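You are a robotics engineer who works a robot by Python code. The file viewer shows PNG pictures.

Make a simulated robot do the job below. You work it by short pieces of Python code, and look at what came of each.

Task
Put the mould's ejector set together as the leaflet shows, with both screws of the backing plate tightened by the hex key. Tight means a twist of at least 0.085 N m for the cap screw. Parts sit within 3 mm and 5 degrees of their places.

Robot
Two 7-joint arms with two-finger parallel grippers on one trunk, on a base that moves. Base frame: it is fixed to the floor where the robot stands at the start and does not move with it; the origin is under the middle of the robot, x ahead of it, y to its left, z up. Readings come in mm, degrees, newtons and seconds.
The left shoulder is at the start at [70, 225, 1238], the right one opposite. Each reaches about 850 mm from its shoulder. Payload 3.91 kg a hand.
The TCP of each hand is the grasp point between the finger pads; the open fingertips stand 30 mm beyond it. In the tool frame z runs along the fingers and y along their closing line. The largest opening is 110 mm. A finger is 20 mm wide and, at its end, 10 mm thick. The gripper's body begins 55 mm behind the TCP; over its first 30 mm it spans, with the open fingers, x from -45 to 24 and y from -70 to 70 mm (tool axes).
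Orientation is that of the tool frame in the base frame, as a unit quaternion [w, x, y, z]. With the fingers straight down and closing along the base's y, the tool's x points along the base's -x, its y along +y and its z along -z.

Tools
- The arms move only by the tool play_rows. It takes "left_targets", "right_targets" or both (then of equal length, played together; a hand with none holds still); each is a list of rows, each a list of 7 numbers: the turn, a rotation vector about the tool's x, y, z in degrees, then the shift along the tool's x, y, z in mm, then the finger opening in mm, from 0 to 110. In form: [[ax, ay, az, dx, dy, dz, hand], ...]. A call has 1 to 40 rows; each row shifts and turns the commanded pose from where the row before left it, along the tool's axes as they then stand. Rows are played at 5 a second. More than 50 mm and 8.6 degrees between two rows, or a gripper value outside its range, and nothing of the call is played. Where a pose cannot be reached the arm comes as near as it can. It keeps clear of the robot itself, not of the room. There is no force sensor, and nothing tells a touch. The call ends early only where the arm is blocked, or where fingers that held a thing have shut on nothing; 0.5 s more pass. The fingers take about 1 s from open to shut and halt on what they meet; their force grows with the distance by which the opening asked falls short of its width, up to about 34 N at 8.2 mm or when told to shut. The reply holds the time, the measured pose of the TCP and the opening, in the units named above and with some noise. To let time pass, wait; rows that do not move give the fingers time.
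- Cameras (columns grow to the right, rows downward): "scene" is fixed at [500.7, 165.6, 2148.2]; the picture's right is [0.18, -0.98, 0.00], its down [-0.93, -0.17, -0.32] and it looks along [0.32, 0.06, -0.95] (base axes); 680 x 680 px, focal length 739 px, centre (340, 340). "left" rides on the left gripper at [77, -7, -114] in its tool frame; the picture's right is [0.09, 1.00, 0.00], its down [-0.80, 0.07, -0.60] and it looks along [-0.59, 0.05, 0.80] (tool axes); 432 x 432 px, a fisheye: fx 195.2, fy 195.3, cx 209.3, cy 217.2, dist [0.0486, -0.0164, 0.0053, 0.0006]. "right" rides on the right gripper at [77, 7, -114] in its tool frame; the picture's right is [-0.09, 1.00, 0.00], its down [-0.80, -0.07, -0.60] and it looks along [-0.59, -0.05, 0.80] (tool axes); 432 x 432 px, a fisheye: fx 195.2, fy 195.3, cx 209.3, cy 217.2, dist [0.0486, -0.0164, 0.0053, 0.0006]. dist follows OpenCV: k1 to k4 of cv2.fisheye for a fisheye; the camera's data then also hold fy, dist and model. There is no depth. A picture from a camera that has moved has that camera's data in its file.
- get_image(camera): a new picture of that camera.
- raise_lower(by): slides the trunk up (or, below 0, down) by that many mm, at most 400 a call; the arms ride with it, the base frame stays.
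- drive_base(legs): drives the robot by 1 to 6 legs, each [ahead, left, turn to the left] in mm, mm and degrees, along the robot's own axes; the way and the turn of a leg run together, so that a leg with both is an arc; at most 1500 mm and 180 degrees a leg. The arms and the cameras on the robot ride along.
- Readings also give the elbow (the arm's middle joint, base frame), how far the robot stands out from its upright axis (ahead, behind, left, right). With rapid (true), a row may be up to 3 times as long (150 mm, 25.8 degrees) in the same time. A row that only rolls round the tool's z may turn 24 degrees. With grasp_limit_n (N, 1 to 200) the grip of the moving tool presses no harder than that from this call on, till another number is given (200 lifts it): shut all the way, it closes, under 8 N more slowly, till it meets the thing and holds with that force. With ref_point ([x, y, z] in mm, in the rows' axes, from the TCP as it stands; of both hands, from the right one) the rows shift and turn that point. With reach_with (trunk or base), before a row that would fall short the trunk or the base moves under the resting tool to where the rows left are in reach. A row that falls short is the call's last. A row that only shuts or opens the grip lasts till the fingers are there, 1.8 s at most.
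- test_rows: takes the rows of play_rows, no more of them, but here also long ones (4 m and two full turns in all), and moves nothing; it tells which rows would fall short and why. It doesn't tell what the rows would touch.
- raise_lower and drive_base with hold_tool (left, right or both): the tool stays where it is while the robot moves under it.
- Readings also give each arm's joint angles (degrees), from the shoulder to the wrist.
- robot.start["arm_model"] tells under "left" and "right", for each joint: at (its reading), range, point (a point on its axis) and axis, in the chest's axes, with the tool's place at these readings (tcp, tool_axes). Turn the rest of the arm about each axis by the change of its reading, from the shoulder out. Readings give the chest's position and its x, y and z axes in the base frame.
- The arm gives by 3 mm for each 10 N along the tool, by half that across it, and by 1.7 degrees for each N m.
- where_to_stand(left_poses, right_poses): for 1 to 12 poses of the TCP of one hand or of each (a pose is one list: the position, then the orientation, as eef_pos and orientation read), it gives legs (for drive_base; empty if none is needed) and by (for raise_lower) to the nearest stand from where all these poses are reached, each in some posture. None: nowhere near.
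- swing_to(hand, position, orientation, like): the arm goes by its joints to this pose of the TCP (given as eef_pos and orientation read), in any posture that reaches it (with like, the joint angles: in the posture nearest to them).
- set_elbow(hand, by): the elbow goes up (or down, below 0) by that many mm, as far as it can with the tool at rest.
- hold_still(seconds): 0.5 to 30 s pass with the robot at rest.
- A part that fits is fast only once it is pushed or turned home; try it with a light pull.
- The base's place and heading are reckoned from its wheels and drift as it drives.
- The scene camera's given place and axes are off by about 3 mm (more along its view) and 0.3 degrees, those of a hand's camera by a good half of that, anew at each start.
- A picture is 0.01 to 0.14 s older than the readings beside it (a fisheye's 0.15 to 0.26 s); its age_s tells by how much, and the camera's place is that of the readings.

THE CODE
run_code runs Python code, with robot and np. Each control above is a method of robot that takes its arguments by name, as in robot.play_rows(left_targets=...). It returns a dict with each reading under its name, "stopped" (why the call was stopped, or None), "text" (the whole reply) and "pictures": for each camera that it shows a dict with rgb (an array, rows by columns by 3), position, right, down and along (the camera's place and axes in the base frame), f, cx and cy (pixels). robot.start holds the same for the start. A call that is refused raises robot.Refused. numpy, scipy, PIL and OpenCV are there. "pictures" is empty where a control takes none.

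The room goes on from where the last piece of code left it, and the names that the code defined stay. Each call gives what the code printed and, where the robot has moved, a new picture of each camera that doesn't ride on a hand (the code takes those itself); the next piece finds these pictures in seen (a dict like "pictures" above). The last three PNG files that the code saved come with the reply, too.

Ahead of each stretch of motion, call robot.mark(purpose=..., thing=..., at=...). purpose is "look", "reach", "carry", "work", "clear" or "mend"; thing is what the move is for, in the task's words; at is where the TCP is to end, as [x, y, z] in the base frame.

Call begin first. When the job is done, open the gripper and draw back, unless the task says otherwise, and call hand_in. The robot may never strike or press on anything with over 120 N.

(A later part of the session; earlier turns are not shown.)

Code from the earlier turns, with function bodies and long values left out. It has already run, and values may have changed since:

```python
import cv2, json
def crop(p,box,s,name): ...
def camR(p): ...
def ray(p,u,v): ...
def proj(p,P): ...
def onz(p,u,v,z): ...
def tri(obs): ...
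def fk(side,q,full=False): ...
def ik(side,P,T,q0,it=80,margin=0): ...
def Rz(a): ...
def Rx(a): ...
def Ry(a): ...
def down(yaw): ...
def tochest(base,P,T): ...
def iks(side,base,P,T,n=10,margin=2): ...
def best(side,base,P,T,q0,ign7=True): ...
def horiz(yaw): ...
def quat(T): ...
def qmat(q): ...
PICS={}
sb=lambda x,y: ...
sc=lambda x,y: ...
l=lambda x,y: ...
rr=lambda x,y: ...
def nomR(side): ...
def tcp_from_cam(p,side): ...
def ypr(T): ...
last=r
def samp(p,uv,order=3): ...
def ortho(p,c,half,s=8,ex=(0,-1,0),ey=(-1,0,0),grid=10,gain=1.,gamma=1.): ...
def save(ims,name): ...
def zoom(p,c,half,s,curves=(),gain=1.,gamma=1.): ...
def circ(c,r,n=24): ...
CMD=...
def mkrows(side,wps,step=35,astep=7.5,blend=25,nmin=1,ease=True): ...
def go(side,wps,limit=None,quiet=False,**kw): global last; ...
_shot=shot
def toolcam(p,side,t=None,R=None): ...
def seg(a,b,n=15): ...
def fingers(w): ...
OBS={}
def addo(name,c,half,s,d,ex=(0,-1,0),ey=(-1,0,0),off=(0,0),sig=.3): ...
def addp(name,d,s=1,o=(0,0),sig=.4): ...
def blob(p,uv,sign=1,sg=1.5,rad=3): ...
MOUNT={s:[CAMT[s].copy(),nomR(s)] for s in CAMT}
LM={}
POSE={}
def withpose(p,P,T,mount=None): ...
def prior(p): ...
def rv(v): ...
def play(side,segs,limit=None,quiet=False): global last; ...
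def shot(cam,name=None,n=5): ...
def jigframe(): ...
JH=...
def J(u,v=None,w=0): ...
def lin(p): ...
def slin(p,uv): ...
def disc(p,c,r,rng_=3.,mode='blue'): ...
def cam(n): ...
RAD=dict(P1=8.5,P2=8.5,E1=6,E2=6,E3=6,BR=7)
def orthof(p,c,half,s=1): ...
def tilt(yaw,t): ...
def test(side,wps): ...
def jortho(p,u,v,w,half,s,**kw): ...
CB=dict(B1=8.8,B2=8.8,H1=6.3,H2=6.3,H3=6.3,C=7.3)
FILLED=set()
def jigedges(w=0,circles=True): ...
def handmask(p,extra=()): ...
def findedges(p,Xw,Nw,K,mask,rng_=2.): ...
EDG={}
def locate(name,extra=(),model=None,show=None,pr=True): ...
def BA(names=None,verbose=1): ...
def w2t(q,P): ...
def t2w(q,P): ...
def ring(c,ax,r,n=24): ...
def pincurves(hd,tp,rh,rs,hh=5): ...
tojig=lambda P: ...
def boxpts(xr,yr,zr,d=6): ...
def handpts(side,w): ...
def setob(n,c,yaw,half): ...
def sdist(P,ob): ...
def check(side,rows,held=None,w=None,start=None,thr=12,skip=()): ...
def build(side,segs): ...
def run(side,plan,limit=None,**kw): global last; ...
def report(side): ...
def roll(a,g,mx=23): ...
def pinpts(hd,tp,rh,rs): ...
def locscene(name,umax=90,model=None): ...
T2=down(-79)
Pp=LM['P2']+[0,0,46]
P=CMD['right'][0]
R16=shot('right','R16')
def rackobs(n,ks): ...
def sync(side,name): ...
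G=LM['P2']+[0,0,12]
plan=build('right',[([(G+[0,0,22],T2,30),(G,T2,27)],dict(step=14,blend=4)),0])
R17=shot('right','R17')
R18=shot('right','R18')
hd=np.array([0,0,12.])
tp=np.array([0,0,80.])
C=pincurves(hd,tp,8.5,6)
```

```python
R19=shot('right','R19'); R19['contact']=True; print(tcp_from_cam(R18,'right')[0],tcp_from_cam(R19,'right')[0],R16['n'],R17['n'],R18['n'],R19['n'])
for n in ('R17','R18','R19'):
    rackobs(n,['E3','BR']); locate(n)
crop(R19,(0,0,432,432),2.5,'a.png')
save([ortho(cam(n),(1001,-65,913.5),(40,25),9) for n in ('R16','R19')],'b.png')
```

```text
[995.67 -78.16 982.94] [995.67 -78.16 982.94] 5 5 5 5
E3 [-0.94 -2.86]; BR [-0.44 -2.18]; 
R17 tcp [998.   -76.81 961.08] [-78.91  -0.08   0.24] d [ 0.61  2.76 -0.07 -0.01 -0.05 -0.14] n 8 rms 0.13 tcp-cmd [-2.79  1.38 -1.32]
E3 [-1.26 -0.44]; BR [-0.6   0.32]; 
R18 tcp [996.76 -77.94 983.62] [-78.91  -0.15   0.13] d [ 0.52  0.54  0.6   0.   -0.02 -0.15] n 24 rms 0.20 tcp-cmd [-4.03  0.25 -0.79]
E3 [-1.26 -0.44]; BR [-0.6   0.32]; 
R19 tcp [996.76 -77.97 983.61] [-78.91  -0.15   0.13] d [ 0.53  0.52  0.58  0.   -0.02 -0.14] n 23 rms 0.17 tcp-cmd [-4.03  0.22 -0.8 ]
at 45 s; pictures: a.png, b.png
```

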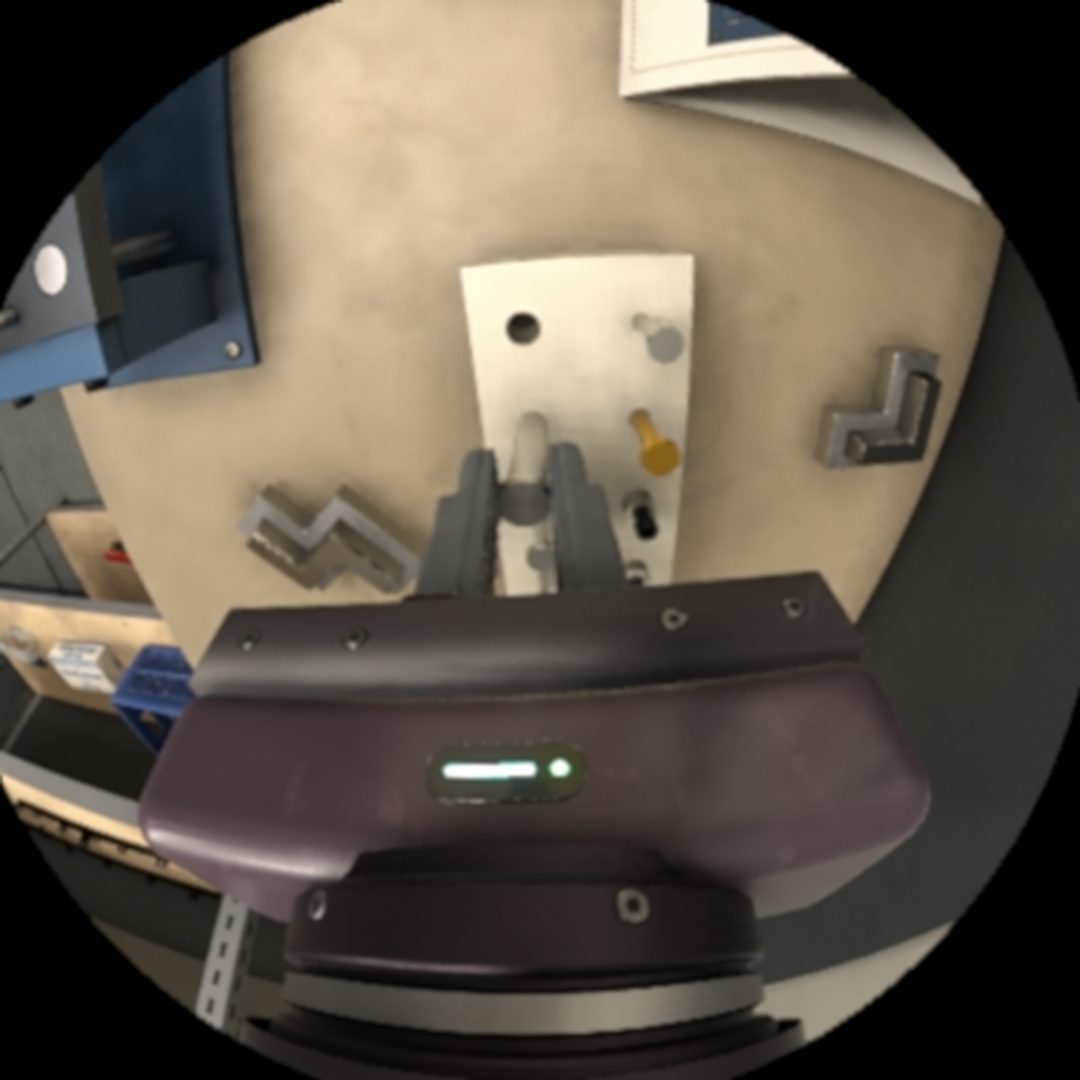

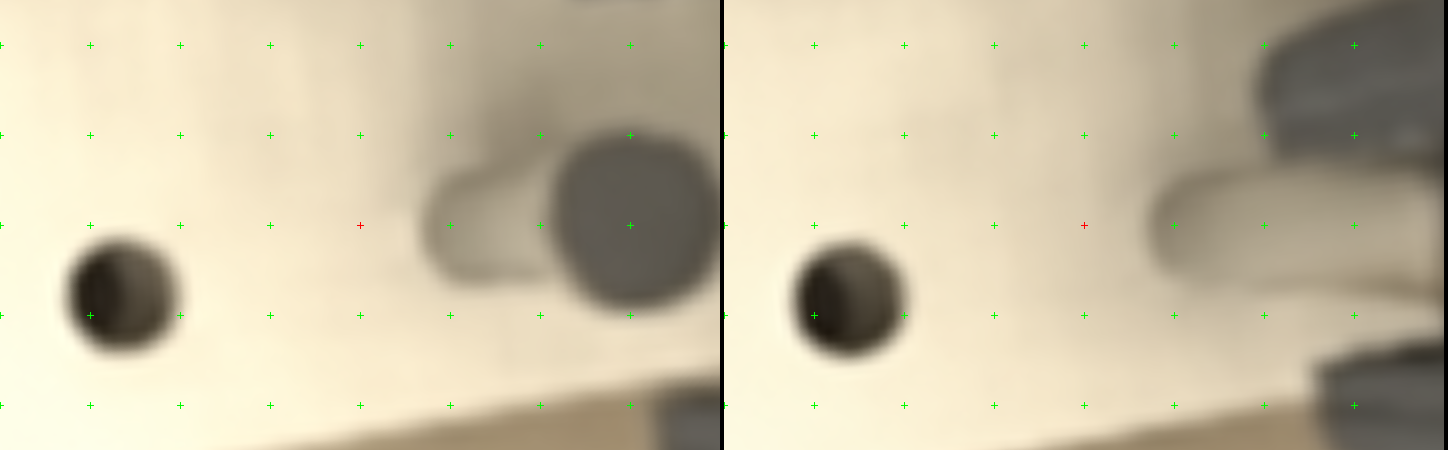

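```python
sync('right','R19'); hd=np.array([-1,0,11.]); tp=np.array([0,0,79.]); h=J('B1'); G=LM['P2'].copy(); G[2]=0
Ph=h+[0,0,5+79]
plan=build('right',[([(G+[-.3,0,988],T2,None)],dict(step=4,ease=False)),([(G+[0,0,1068],T2,None),(Ph+[0,0,15],T2,None),(Ph,T2,None)],dict(step=26,blend=30))])
o=check('right',plan[0],pinpts(hd,tp,8.5,6),w=16,skip=('P2','rack'))
if min(v[0] for v in o.values())>4:
    run('right',plan)
    R20=shot('right','R20'); R20['contact']=True; L20=shot('left','L20'); L20['free']=True
    ex=[np.vstack(pincurves(hd,tp,10,11))]
    locate('R20',ex);locate('L20'); q=cam('R20'); C=pincurves(hd,tp,8.5,6); c,R=jigframe(); X=jigedges()[0]
    save(zoom(q,(209,175),(45,45),12,[t2w(q,c_) for c_ in C]+[c+X@R.T],gamma=.7),'a.png')
    save(zoom(cam('L20'),proj(cam('L20'),h+[0,0,30]),30,16,[t2w(q,c_) for c_ in C]+[circ(h,8.8)],gamma=.7),'b.png')
```

```text
rows 19 clearance {('held', 'jig'): (5.4, 18), ('held', 'supp'): (6.4, 18)} end [ 770.37  106.72 1053.23]
right cmd [ 770.37  106.72 1053.23] meas-cmd [-1.17 -2.52 -0.93] [0.23 0.1  0.2 ] w 16.1 j [124.5, 18.8, -104.5, 125.7, -68.0, 24.6, -84.2] chest 1238.4 t 49.0
R20 tcp [ 771.56  102.15 1048.36] [-78.86   0.27  -0.09] d [ 2.23 -2.28 -4.35 -0.08  0.01 -0.13] n 87 rms 0.33 tcp-cmd [ 1.18 -4.57 -4.87]
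L20 tcp [ 920.35  310.43 1186.56] [-0.64  0.18  0.08] d [-1.25 -3.43 -2.91  0.08  0.    0.06] n 161 rms 0.36 tcp-cmd [-0.75 -3.37 -3.64]
at 49 s; pictures: scene, a.png, b.png
```

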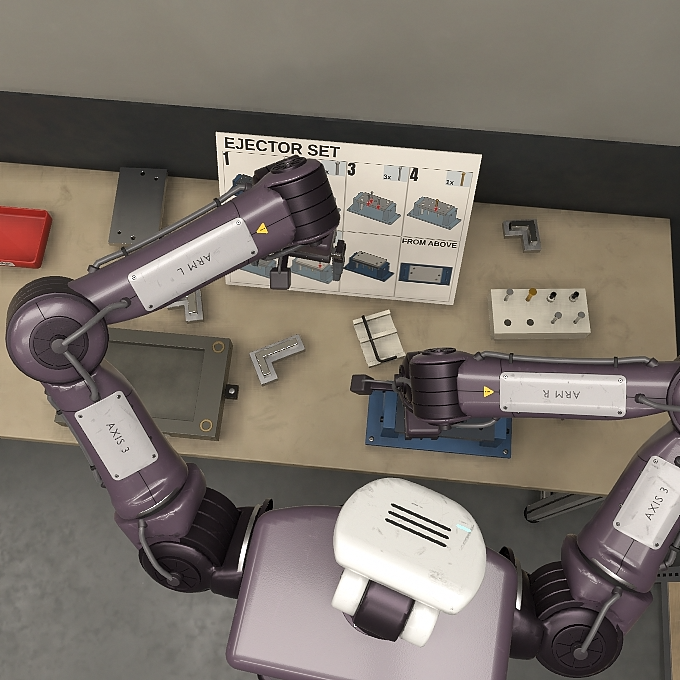

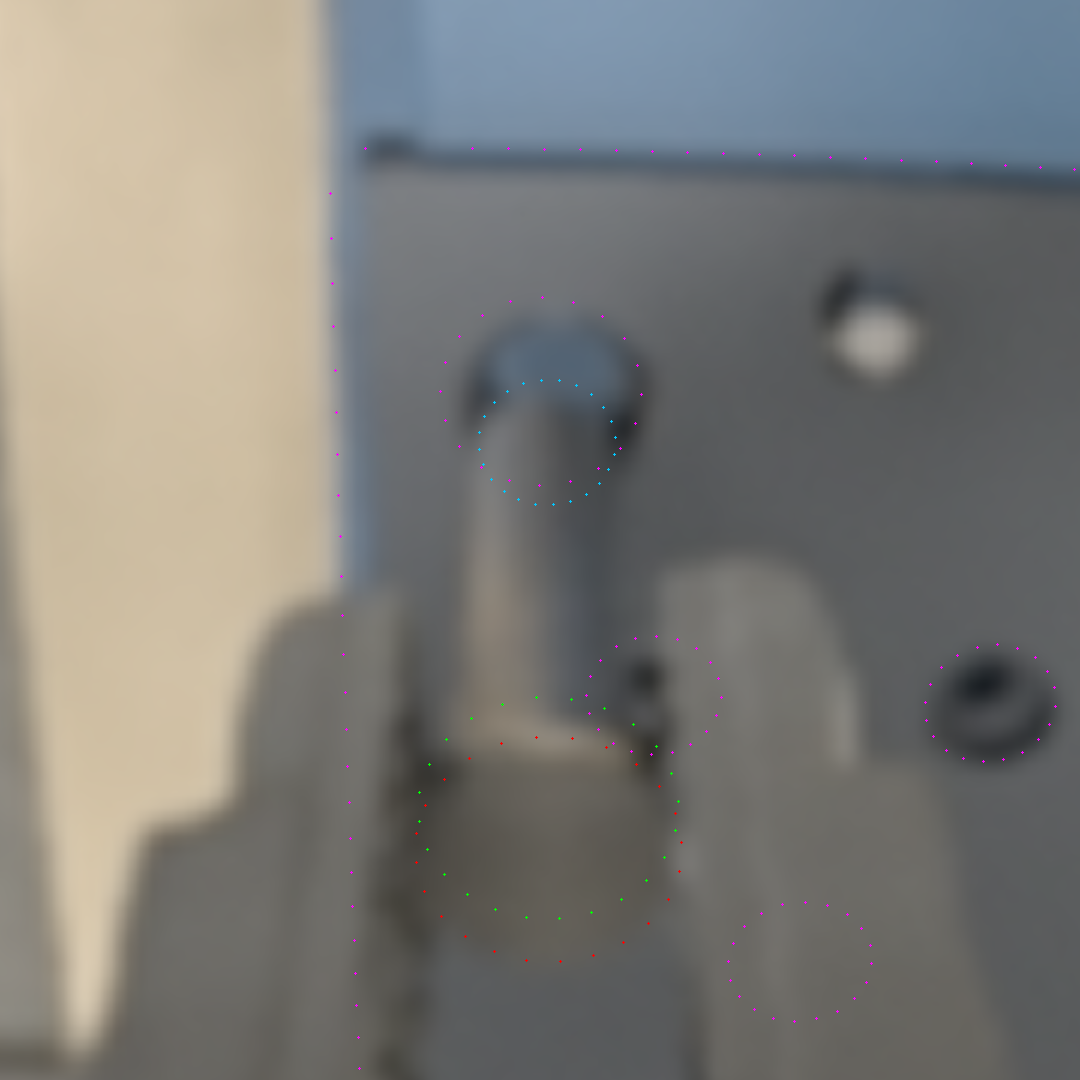

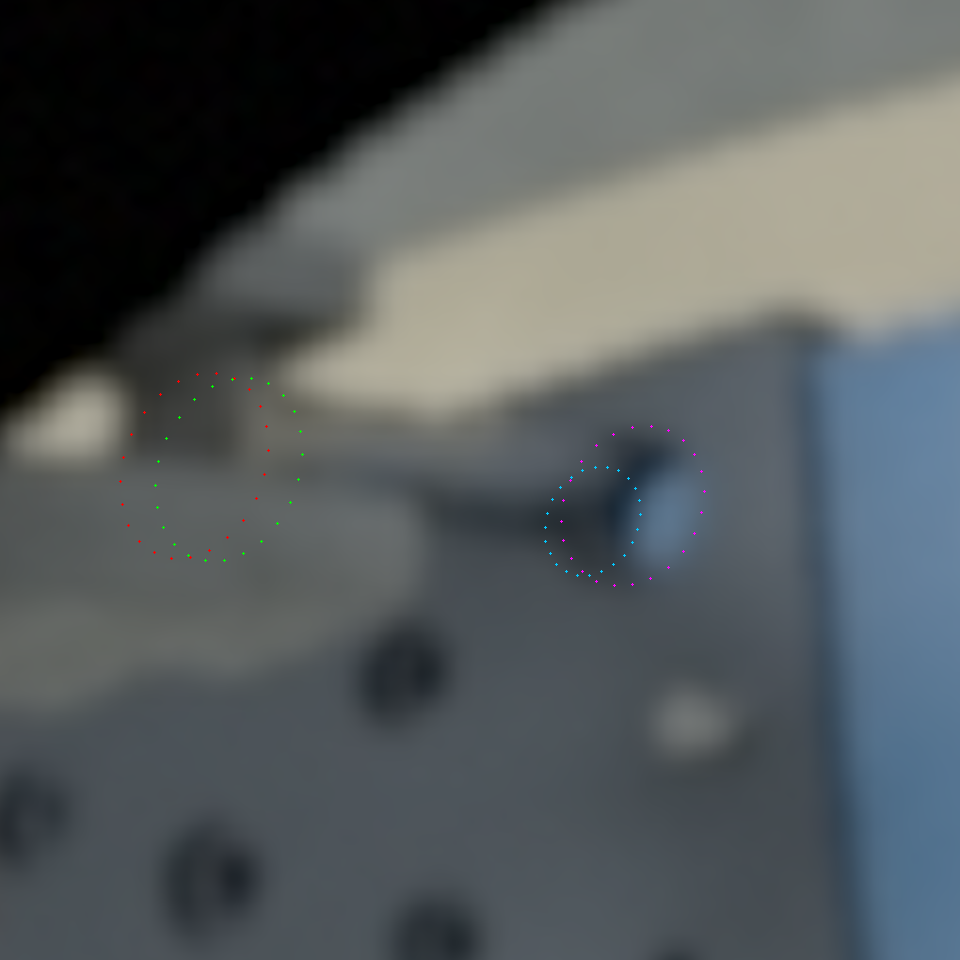

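```python
crop(R20,(80,0,360,250),5,'a.png')
save([jortho(cam(n),100,10,-1,(30,55),8,gamma=.7) for n in ('R7','R9','R6')],'b.png')
save([jortho(cam(n),105,0,-80.5,(30,62),8,gamma=.7) for n in ('R4','R1','R6')],'c.png')
```

```text
at 49 s; pictures: a.png, b.png, c.png
```

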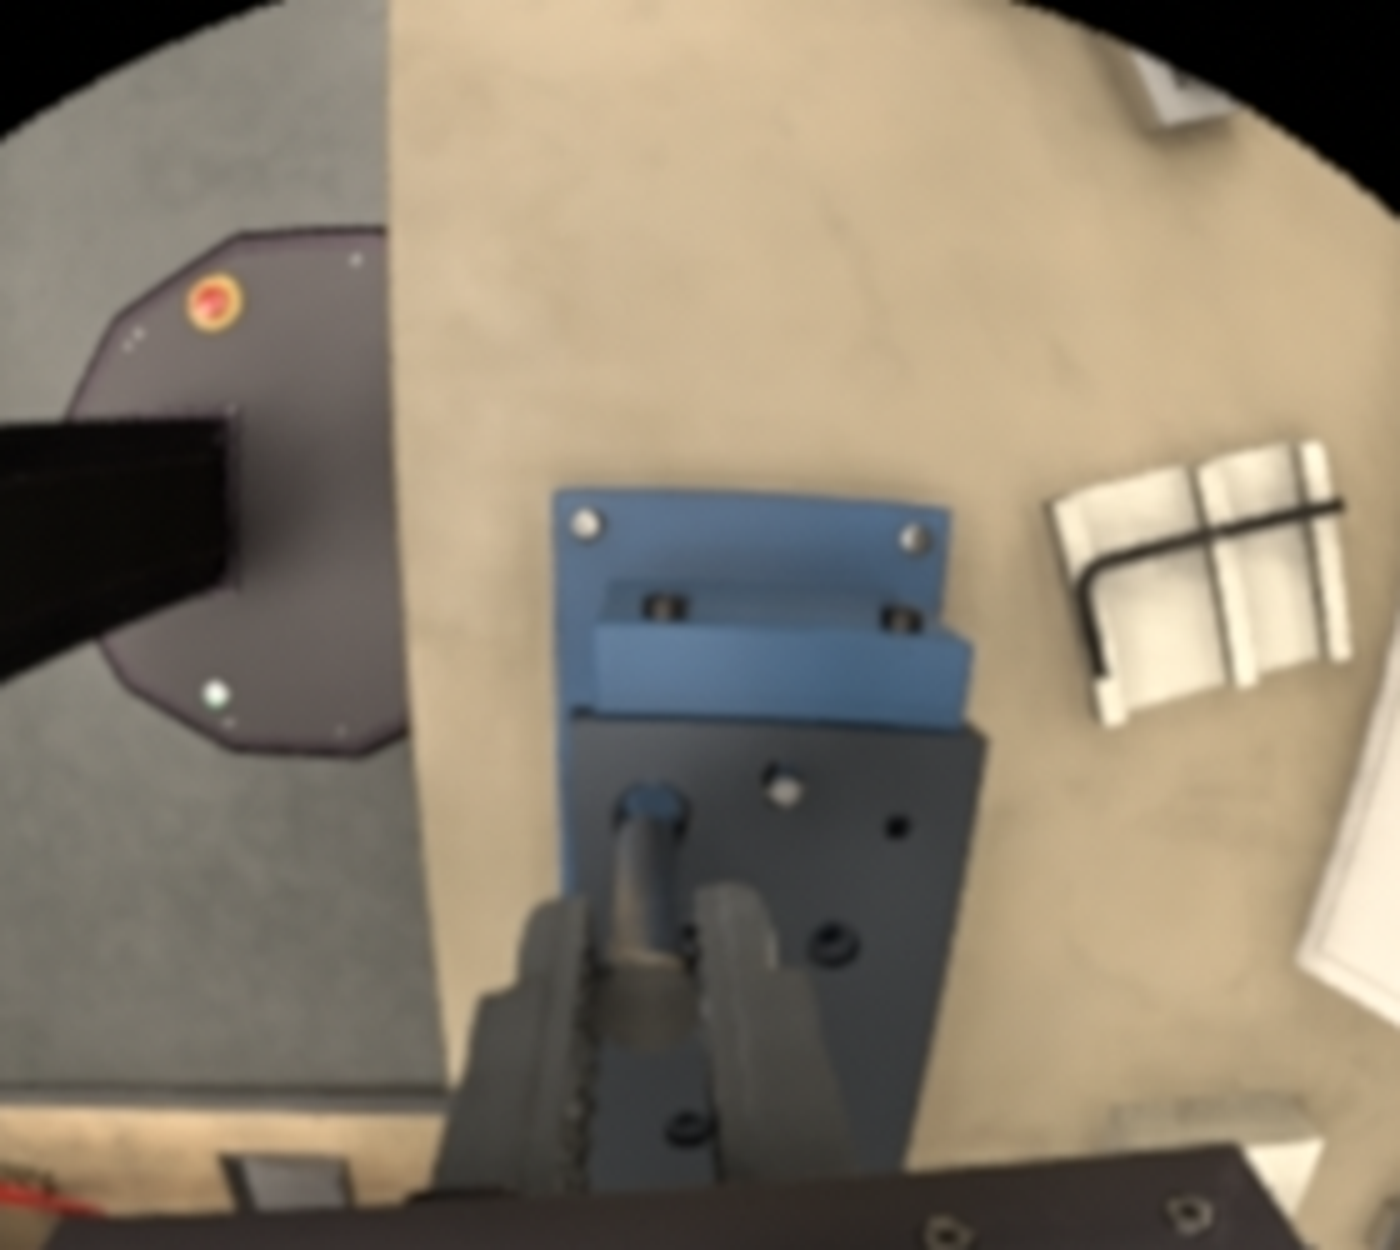

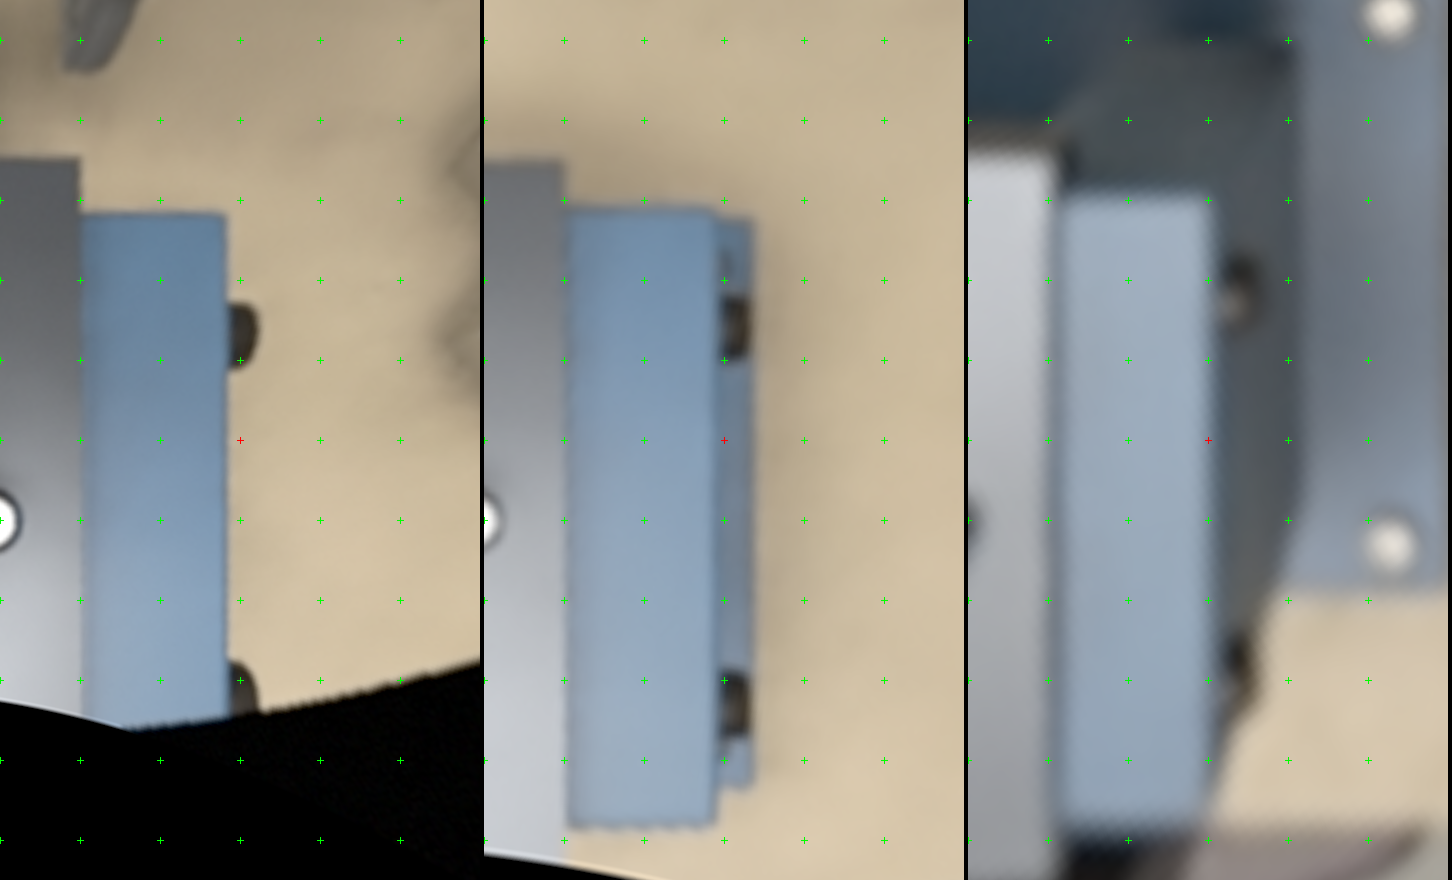

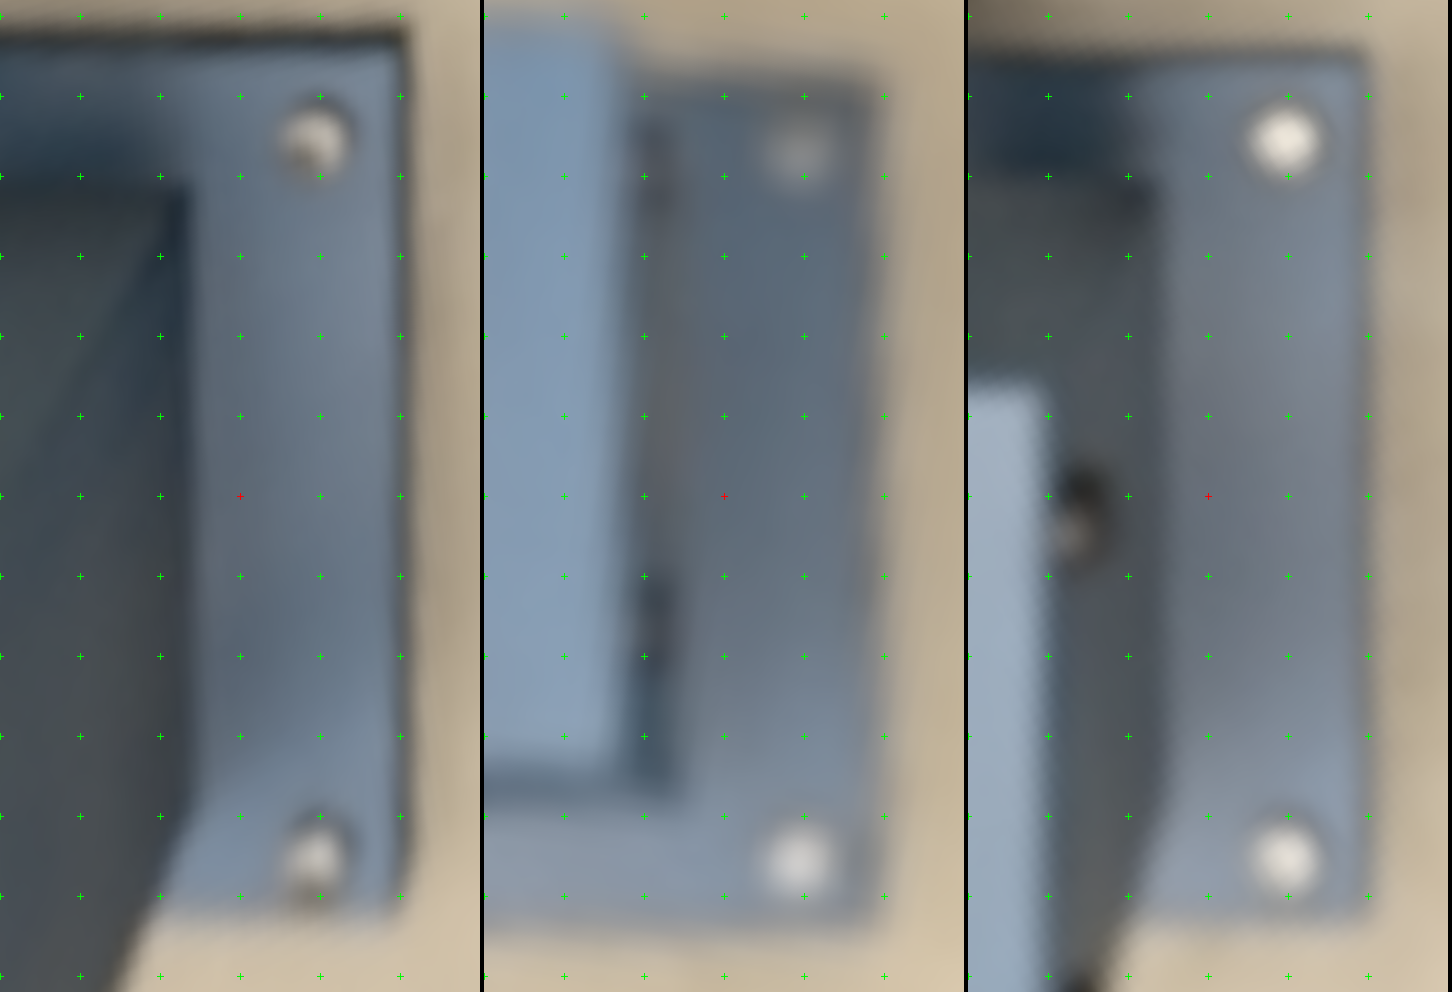

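```python
from scipy.spatial import cKDTree
TOPW=0.
def jboxes():
    B=[((-80,80),(-45,45),(-14,TOPW)),((80.2,99.8),(-40,40),(-83,-4)),((-99.8,-80.2),(-40,40),(-83,-4)),((-125,125),(-54,54),(-89,-83)),((70,80.2),(-40,40),(-83,-14)),((-80.2,-70),(-40,40),(-83,-14))]
    return [np.array(b,float) for b in B]
def visible(cj,X):
    d=cj-X; vis=np.ones(len(X),bool)
    for b in jboxes():
        with np.errstate(divide='ignore',invalid='ignore'):
            t1=(b[:,0]+.05-X)/d; t2=(b[:,1]-.05-X)/d
        tn=np.minimum(t1,t2).max(1); tf=np.maximum(t1,t2).min(1); vis&=~((tn<tf)&(tf>0)&(tn<1))
    return vis
def jigmodel(p):
    X=[];N=[];K=[];E=[];U=[];e=0
    for bi,b in enumerate(jboxes()):
        for wi in (1,0):
            for ax in (0,1):
                for si,s in enumerate((-1,1)):
                    for t in np.arange(b[1-ax,0],b[1-ax,1]+.01,1.):
                        x=np.zeros(3); x[ax]=b[ax,si]; x[1-ax]=t; x[2]=b[2,wi]; n=np.zeros(3); n[ax]=s
                        X.append(x);N.append(n);K.append(0);E.append(e);U.append(wi==1 and bi<3 and int(round(t))%3==0 and not(bi>0 and ax==0 and abs(x[0])<90))
                    e+=1
    if TOPW==0:
      for k,r in CB.items():
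        for t in np.linspace(0,2*np.pi,20,endpoint=False):
            r_=r-.3 if k in FILLED else r
            X.append((JH[k][0]+r_*np.cos(t),JH[k][1]+r_*np.sin(t),0));N.append((np.cos(t),np.sin(t),0));K.append(-1 if k in FILLED else 1);E.append(e);U.append(True)
        e+=1
    X,N,K,E,U=map(np.array,(X,N,K,E,U)); c,R=jigframe(); cj=(p['position']-c)@R
    vis=visible(cj,X); X,N,K,E,U=X[vis],N[vis],K[vis],E[vis],U[vis]; uv=proj(p,c+X@R.T); tr=cKDTree(uv)
    for i in np.where(U)[0]:
        if (E[tr.query_ball_point(uv[i],3.2 if p['cam']!='scene' else 1.5)]!=E[i]).any(): U[i]=False
        if K[i]==1:
            d=cj-X[i]
            if -(N[i]@d)/d[2]*5*195/np.linalg.norm(d)<1.5: U[i]=False
    return X[U],N[U],K[U]
OFF=np.array([1.2,.3,.3])
_prior=prior
def prior(p):
    P,T=_prior(p); return P+p.get('off',0),T
def shot(cam_,name=None,n=5):
    p=_shot(cam_,name,n)
    if cam_!='scene': p['cmd']=[np.copy(e) for e in CMD[cam_]]; p['rd']={k:v for k,v in last.items() if k!='pictures'}; p['contact']=True; p['off']=OFF.copy()
    return p
for n in PICS:
    if n[0] in 'RL' and int(n[1:])>=10: PICS[n]['off']=OFF.copy()
def loc(name,extra=(),show=None,pts=('dA','dB','sA','sB','bBL','bTL','bBR','bTR'),pr=True):
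    POSE.pop(name,None); p=cam(name); mask=handmask(p,extra); mask=cv2.erode(mask,np.ones((9,9))); c,R=jigframe(); cj=(p['position']-c)@R
    for k in ('dA','dB','sA','sB','bBL','bTL','bBR','bTR'): OBS.get(name,{}).pop(k,None)
    for k in pts:
        uv=proj(p,LM[k]); d=np.linalg.norm(LM[k]-p['position']); el=(p['position']-LM[k])[2]/d
        if not(0<uv[0]<431 and 0<uv[1]<431) or not mask[int(uv[1]),int(uv[0])] or el<.62: continue
        if not visible(cj,(circ(LM[k]+[0,0,.5],6,8)-c)@R).all(): continue
        sg=max(1.2,2.0*195/d); addp(name,{k:blob(p,uv,-1 if k[0]=='s' else 1,sg,max(3,600/d))},sig=.7 if k[0]=='b' else (.2 if k[0]=='s' else .35))
    q=locate(name,extra,jigmodel(p),show,pr)
    if pr: print('   ',{k:(proj(q,LM[k])-v[0]).round(1).tolist() for k,v in OBS[name].items() if k in LM})
    return q
FILLED.clear()
for n in ('R1','R2','R3','R4','R6','R7','R9','L2'): loc(n)
for n in ('L9','L12','L13','R13','R14','R18','L20','R15'): OBS.pop(n,None); EDG.pop(n,None)
FILLED.add('B2')
for n in ('R16','R17','R19'): loc(n)
loc('R20',ex,show='a.png')
BA()
```

```text
R1 tcp [ 819.95 -106.2  1261.43] [-0.5   0.31  0.09] d [-0.94 -0.42  0.72 -0.    0.03  0.05] n 106 rms 0.13 tcp-cmd 
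    {'P1': [0.4, 0.0], 'P2': [0.3, 0.2], 'E1': [0.2, 0.2], 'E2': [0.1, 0.2], 'E3': [0.0, 0.3], 'BR': [0.1, -0.2], 'rBL': [0.7, -0.3], 'rBR': [-0.2, 0.3], 'rTL': [-0.4, 0.6], 'rTR': [0.3, -0.1], 'dA': [-0.1, 0.0], 'dB': [-0.1, -0.2], 'sA': [0.2, 0.1], 'sB': [0.4, -0.1], 'bBR': [0.1, -0.2], 'bTR': [0.0, 0.1]}
R2 tcp [ 940.19  -49.21 1108.75] [101.01  -0.15  -0.08] d [ 0.28  0.35 -1.59  0.07 -0.05  0.08] n 28 rms 0.18 tcp-cmd [ 0.19  0.79 -1.25]
    {'P1': [0.2, 0.4], 'P2': [-0.4, 0.3], 'E1': [-0.0, 0.2], 'E2': [-0.2, -0.3], 'E3': [-0.2, 0.4], 'BR': [0.2, 0.1], 'S1': [0.1, 0.0], 'S2': [0.0, -0.2], 'rTL': [-0.1, 0.1], 'rTR': [0.3, -0.1], 'rBL': [0.2, 0.2], 'rBR': [0.4, 0.0], 'bBR': [0.4, 0.7], 'bTR': [0.5, 0.5]}
R3 tcp [992.49 -37.91 998.97] [101.09  -0.02  -0.08] d [-0.17  0.09 -0.87  0.06 -0.09  0.11] n 74 rms 0.26 tcp-cmd [-0.01  0.89 -1.03]
    {'P1': [-0.2, 0.2], 'P2': [-0.2, 0.4], 'E1': [0.2, 0.3], 'E2': [-0.1, 0.1], 'E3': [-0.6, 0.6], 'BR': [0.1, 0.1], 'S1': [0.2, -0.2], 'S2': [0.4, -0.2], 'rTL': [0.0, 0.0], 'rBR': [0.5, -0.1], 'rTR': [-0.4, -0.1], 'bBR': [-0.1, 0.4], 'bTR': [0.0, 0.2]}
R4 tcp [993.26 -40.93 973.33] [101.1    0.01  -0.03] d [-0.28 -0.54 -0.64  0.09 -0.03  0.12] n 67 rms 0.26 tcp-cmd [ 0.26 -0.43 -0.67]
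    {'P2': [0.7, -0.3], 'E1': [-0.1, -0.0], 'E2': [0.5, 0.3], 'E3': [0.4, 0.2], 'BR': [-0.5, 0.2], 'rTR': [-0.3, -0.4], 'rBR': [-0.1, -0.5], 'S1': [-0.1, 0.1], 'S2': [-0.0, 0.1], 'bBR': [-0.2, 0.5], 'bTR': [-0.3, 0.4]}
R6 tcp [ 892.87  -17.87 1077.75] [126.4    0.38  -0.13] d [ 0.45 -0.43  1.13  0.07  0.08  0.06] n 60 rms 0.14 tcp-cmd [ 1.02 -0.47  0.55]
    {'P2': [-0.1, 0.9], 'E1': [1.0, 0.3], 'E2': [1.5, -0.1], 'E3': [0.2, -1.2], 'BR': [-0.1, 0.2], 'rTL': [-0.2, -0.1], 'rBL': [-0.4, 0.2], 'rBR': [-0.4, 0.3], 'S1': [-0.3, 0.3], 'S2': [-0.6, -0.3], 'dB': [-0.6, -0.2], 'sB': [-0.4, 0.5], 'bBR': [-0.5, 0.7], 'bTR': [0.1, 0.8]}
R7 tcp [903.76  -7.59 945.35] [ 6.26 -7.96  0.14] d [-0.46  0.38 -0.35  0.08 -0.05  0.09] n 118 rms 0.27 tcp-cmd [-0.68  0.49  0.7 ]
    {'dB': [0.4, -0.2]}
R9 tcp [ 906.38   -8.74 1019.  ] [ 6.12 -7.82 -0.13] d [ 0.31 -0.73  1.24 -0.2   0.03 -0.08] n 145 rms 0.23 tcp-cmd [ 0.38 -1.04  2.  ]
    {'dB': [0.6, 0.2], 'sA': [0.1, 0.1], 'sB': [0.3, 1.2]}
L2 tcp [ 920.87  313.92 1190.84] [-0.63  0.16  0.01] d [-0.11 -0.21  0.05  0.05  0.03  0.01] n 98 rms 0.14 tcp-cmd 
    {'P1': [0.1, 0.0], 'P2': [-0.2, -0.1], 'E1': [0.1, 0.3], 'E2': [0.0, -0.1], 'E3': [0.1, 0.4], 'BR': [-0.2, -0.3], 'S1': [0.0, 0.4], 'S2': [0.3, -0.0], 'dA': [-0.0, 0.1], 'sA': [-0.1, 0.1], 'bBL': [-0.3, -0.3], 'bTL': [-0.1, -0.2]}
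R16 tcp [1004.01  -76.99  996.65] [-79.35  -0.14  -0.16] d [ 1.08  0.84 -0.01  0.    0.07 -0.01] n 47 rms 0.38 tcp-cmd [3.22 1.2  0.24]
    {'P2': [0.1, 0.1], 'E1': [0.1, -0.2], 'E3': [-0.1, 0.1], 'BR': [-0.7, 0.3], 'bTR': [0.2, 0.0]}
R17 tcp [998.66 -77.83 960.35] [-78.62  -0.02   0.2 ] d [ 0.07  1.44 -1.1   0.04 -0.    0.15] n 17 rms 0.35 tcp-cmd [-2.13  0.36 -2.05]
    {'E3': [0.4, -1.1], 'BR': [-0.6, 0.1], 'bTR': [-0.3, -0.8]}
R19 tcp [997.34 -78.09 983.6 ] [-78.71  -0.13   0.06] d [-0.09  0.09  0.28  0.    0.05  0.06] n 33 rms 0.42 tcp-cmd [-3.45  0.09 -0.8 ]
    {'E3': [0.1, -0.1], 'BR': [-0.9, 0.4], 'bTR': [-0.2, -0.2]}
R20 tcp [ 769.46  105.2  1053.34] [-78.78   0.39  -0.06] d [-1.06  0.46  0.33  0.04  0.   -0.05] n 70 rms 0.23 tcp-cmd [-0.91 -1.53  0.11]
    {'dA': [0.1, 0.3], 'sA': [0.2, 0.3], 'bBL': [0.4, -0.9], 'bTL': [-0.0, 0.2]}
mount R [ 1.01  0.19 -2.46  0.1   0.06  0.09] [0.31 0.25 0.53 0.06 0.07 0.09]
mount L [ 0.83 -0.22 -1.   -0.    0.05  0.03] [0.8  0.46 1.   0.13 0.13 0.12]
jig [802.32  51.62 969.59] -84.94915955179775
R3 [ 0.07  0.08 -0.69 -0.   -0.06  0.01] tcp [992.73 -37.93 999.15] -cmd [ 0.23  0.87 -0.85] {}
R2 [ 0.13  0.28 -0.4   0.04  0.01  0.02] tcp [ 940.04  -49.27 1109.94] -cmd [ 0.04  0.73 -0.06] {}
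R1 [-0.88 -0.05  0.65  0.01  0.05  0.02] tcp [ 820.01 -105.83 1261.35] -cmd  {}
L2 [-0.08  0.05  0.12  0.    0.01 -0.01] tcp [ 920.91  314.18 1190.91] -cmd  {}
S0 [-5.58  4.93 -3.24 -0.05  0.07 -0.02] tcp [ 495.12  170.53 2144.96] -cmd  {}
R4 [-0.08 -0.62 -0.55  0.02  0.    0.02] tcp [993.46 -41.01 973.41] -cmd [ 0.46 -0.51 -0.59] {}
R6 [-0.12  0.    1.3   0.01  0.01 -0.08] tcp [ 892.29  -17.44 1077.93] -cmd [ 0.44 -0.04  0.73] {'E2': [1.2, -0.3], 'E3': [0.3, -1.3], 'S2': [-0.8, -0.2]}
R7 [-0.11  0.43 -0.44  0.05 -0.03  0.05] tcp [904.11  -7.54 945.27] -cmd [-0.34  0.54  0.62] {}
R9 [ 0.75 -0.67  0.91 -0.06  0.04 -0.05] tcp [ 906.82   -8.67 1018.67] -cmd [ 0.82 -0.97  1.67] {'sB': [0.1, 0.9]}
R8 [1.   0.08 0.13 0.05 0.03 0.01] tcp [901.55  -6.95 912.66] -cmd [-0.45  0.75  0.66] {}
R12 [-0.47 -0.43 -0.24 -0.05  0.01 -0.02] tcp [ 833.    -24.9  1015.96] -cmd [1.7  3.8  2.39] {}
R16 [ 1.    0.22  0.23  0.    0.01 -0.09] tcp [1003.94  -77.6   996.89] -cmd [3.15 0.58 0.49] {}
R17 [ 0.1   1.02 -1.07  0.02  0.    0.13] tcp [998.69 -78.25 960.37] -cmd [-2.1  -0.06 -2.03] {}
R19 [-0.23 -0.59  0.35 -0.01  0.02 -0.01] tcp [997.21 -78.77 983.67] -cmd [-3.58 -0.58 -0.73] {}
R20 [-0.86  0.22 -0.03  0.02  0.03 -0.04] tcp [ 769.67  104.95 1052.98] -cmd [-0.7  -1.77 -0.25] {}
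at 49 s; pictures: a.png
```

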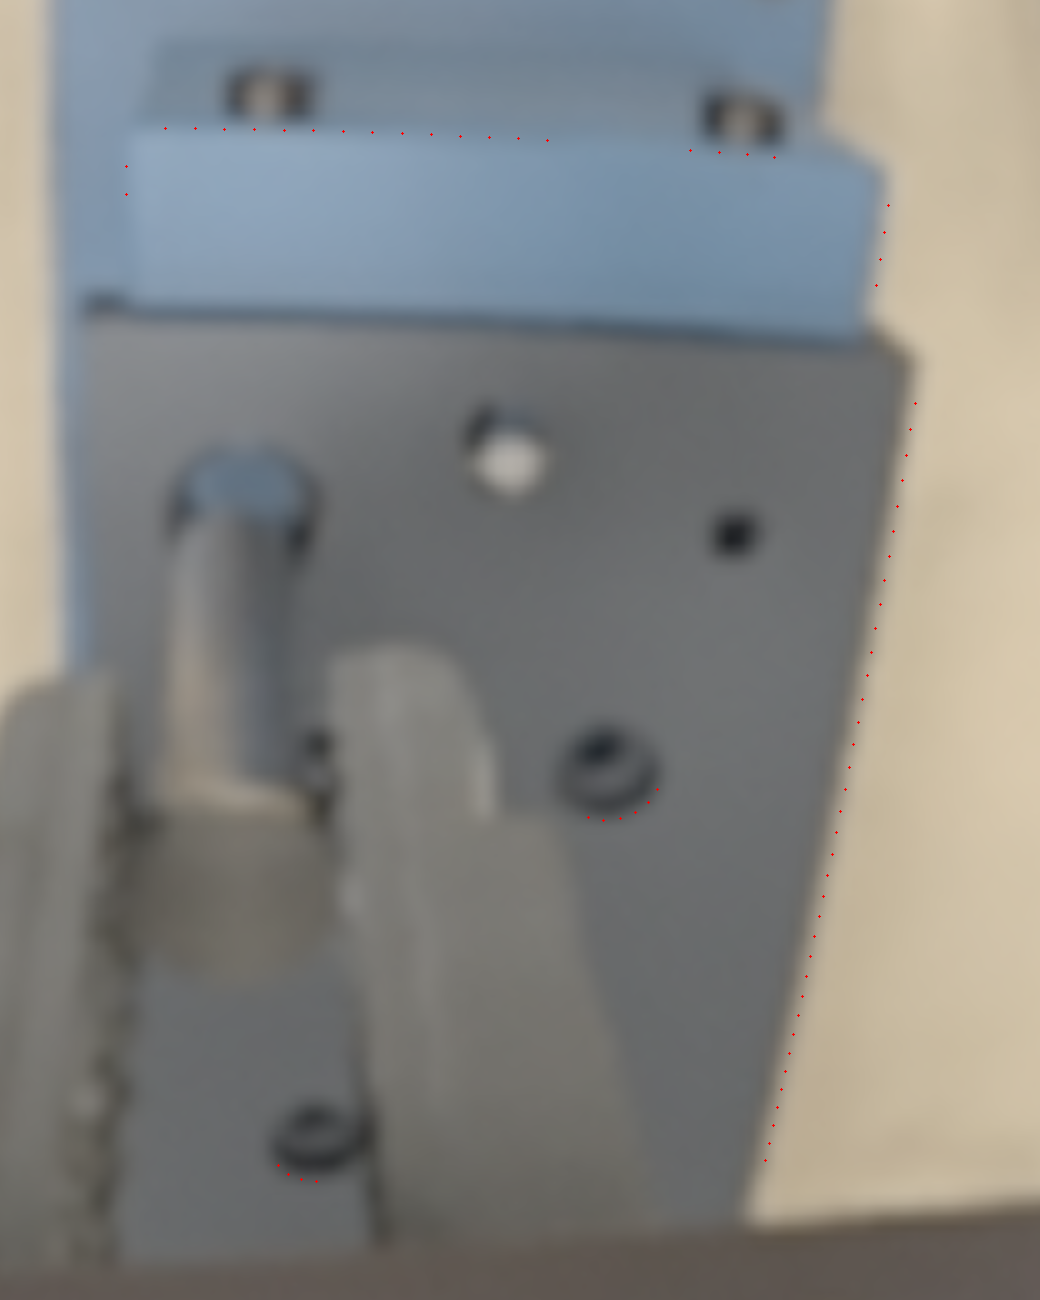

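```python
def tortho(q,P,half,s,rings=(),**kw):
    """view in tool-aligned axes (right=+y tool, up=+x tool), centred on world point P"""
    ex=q['T'][:,1]*[1,1,0]; ex/=np.linalg.norm(ex); ey=np.cross([0,0,-1.],ex)
    im=np.ascontiguousarray(ortho(q,P,half,s,ex=ex,ey=ey,**kw)); H,W=im.shape[:2]
    for r_ in rings:
        for t in np.linspace(0,2*np.pi,36,endpoint=False): cv2.circle(im,(int(W/2+r_*s*np.cos(t)),int(H/2+r_*s*np.sin(t))),1,(255,0,0),-1)
    return im
q=cam('R20'); h=J('B1'); zh=cam('R17')['tcp'][2]-LM['P2'][2]; tp=np.array([0,0,zh+68]); print(zh,t2w(q,tp)-h,w2t(q,h))
save([tortho(q,t2w(q,tp-[0,0,1]),15,22,(6,),grid=5,gain=1.7),tortho(q,t2w(q,[0,0,zh]),15,22,(8.5,),grid=5,gain=1.7)],'a.png')
```

```text
10.185673879483033 [-0.87 -1.58  5.21] [ 1.35  1.17 83.4 ]
at 49 s; pictures: a.png
```

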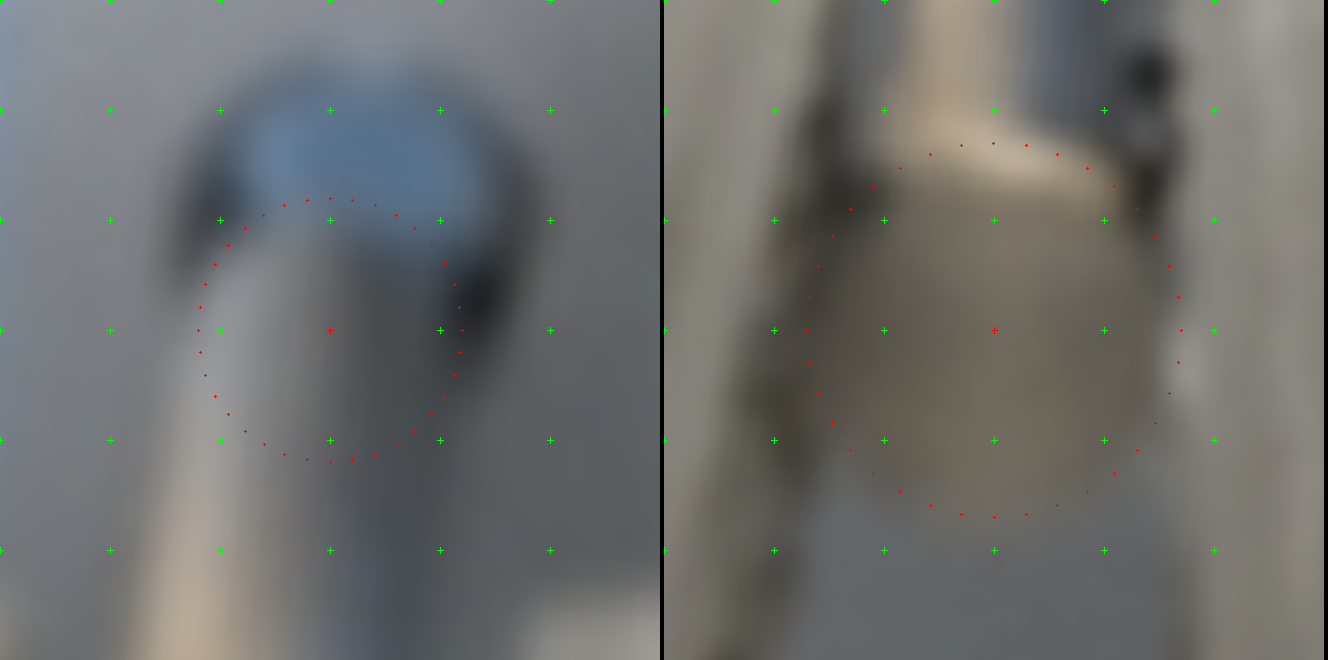

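```python
tp=np.array([-1.4,-.3,78.2]); hd=np.array([-.8,0,10.2]); sync('right','R20'); Ph=h-T2@tp
run('right',build('right',[([(Ph+[0,0,2],T2,None),(Ph+[0,0,-2.5],T2,None)],dict(step=5,blend=1,ease=False))]))
shot('right','R21'); q=loc('R21',ex); print(t2w(q,tp)-h)
save([tortho(q,t2w(q,tp-[0,0,1]),15,22,(6,),grid=5,gain=1.7),tortho(q,h,15,22,(6,8.8),grid=5,gain=1.7)],'a.png')
```

```text
right cmd [ 770.35  108.45 1045.29] meas-cmd [ 1.05  0.35 -1.79] [-0.32 -0.03  0.2 ] w 16.1 j [123.6, 17.1, -105.3, 124.5, -67.8, 23.5, -84.2] chest 1238.6 t 49.8
R21 tcp [ 771.21  109.43 1044.59] [-78.79  -0.2   -0.07] d [-1.08 -0.16 -0.04  0.01  0.02 -0.11] n 65 rms 0.20 tcp-cmd [ 0.87  0.99 -0.69]
    {'dA': [0.1, -0.1], 'sA': [0.2, -0.0], 'bBL': [0.2, 0.0], 'bTL': [-0.2, 0.2]}
[ 0.83  0.7  -3.19]
at 50 s; pictures: scene, a.png
```

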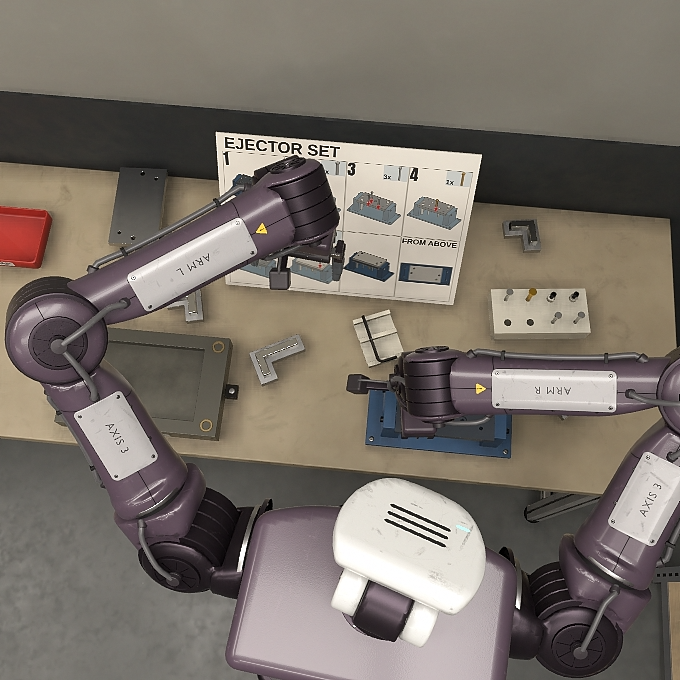

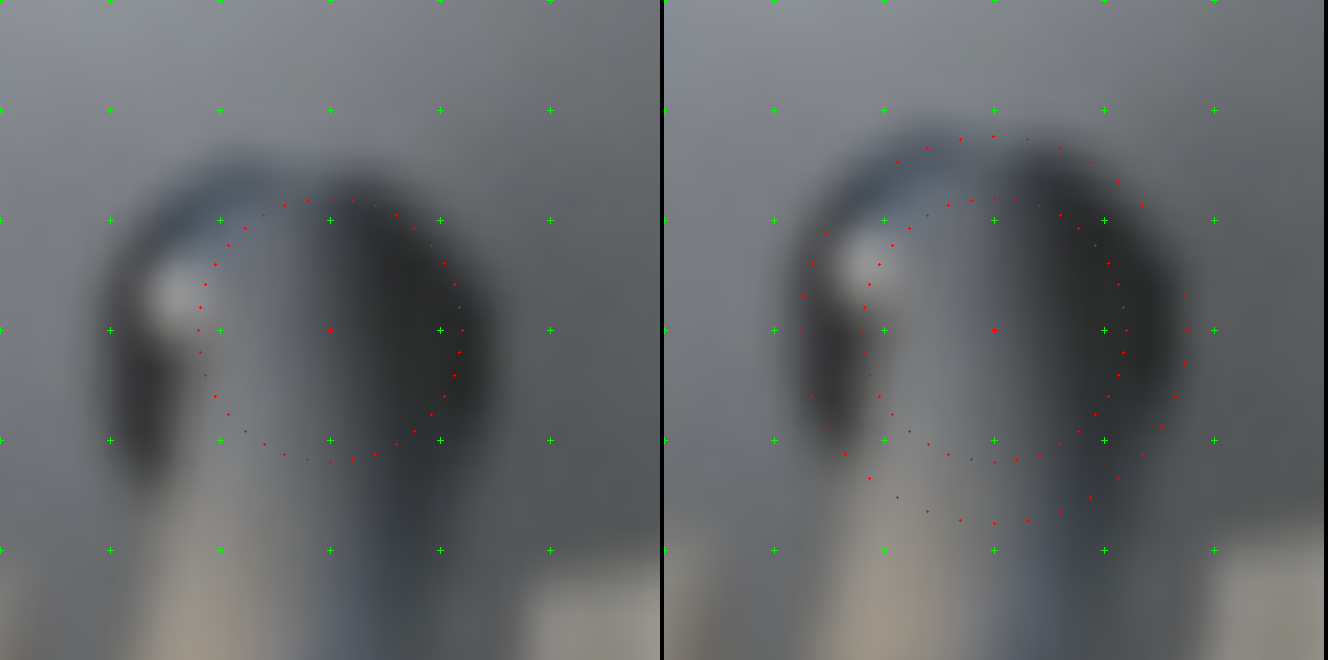

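```python
Ph2=Ph+[-.4,-.3,0]
run('right',build('right',[([(Ph2+[0,0,-3.5],T2,None),(Ph2+[0,0,-10],T2,None)],dict(step=3.5,blend=.5))]))
shot('right','R22'); q=loc('R22',ex); d=t2w(q,tp)-h; print(d)
save([zoom(toolcam(PICS[n],'right',*MOUNT['right']),(209,185),(28,38),12,pincurves(hd,tp,8.5,6),gamma=.8) for n in ('R21','R22')],'c.png')
```

```text
right cmd [ 769.95  108.15 1037.79] meas-cmd [0.05 0.05 1.81] [-0.31 -0.19  0.2 ] w 16.1 j [123.1, 17.0, -105.7, 124.6, -67.6, 22.6, -84.0] chest 1239.2 t 50.9
R22 tcp [ 770.64  108.44 1040.15] [-78.85  -0.25   0.11] d [-0.74 -0.88 -0.17  0.01  0.04 -0.11] n 60 rms 0.19 tcp-cmd [0.69 0.29 2.36]
    {'dA': [0.1, 0.1], 'sA': [0.2, -0.0], 'bBL': [-0.1, -0.2], 'bTL': [-0.2, -0.0]}
[ 0.51 -0.31 -7.63]
at 51 s; pictures: scene, c.png
```

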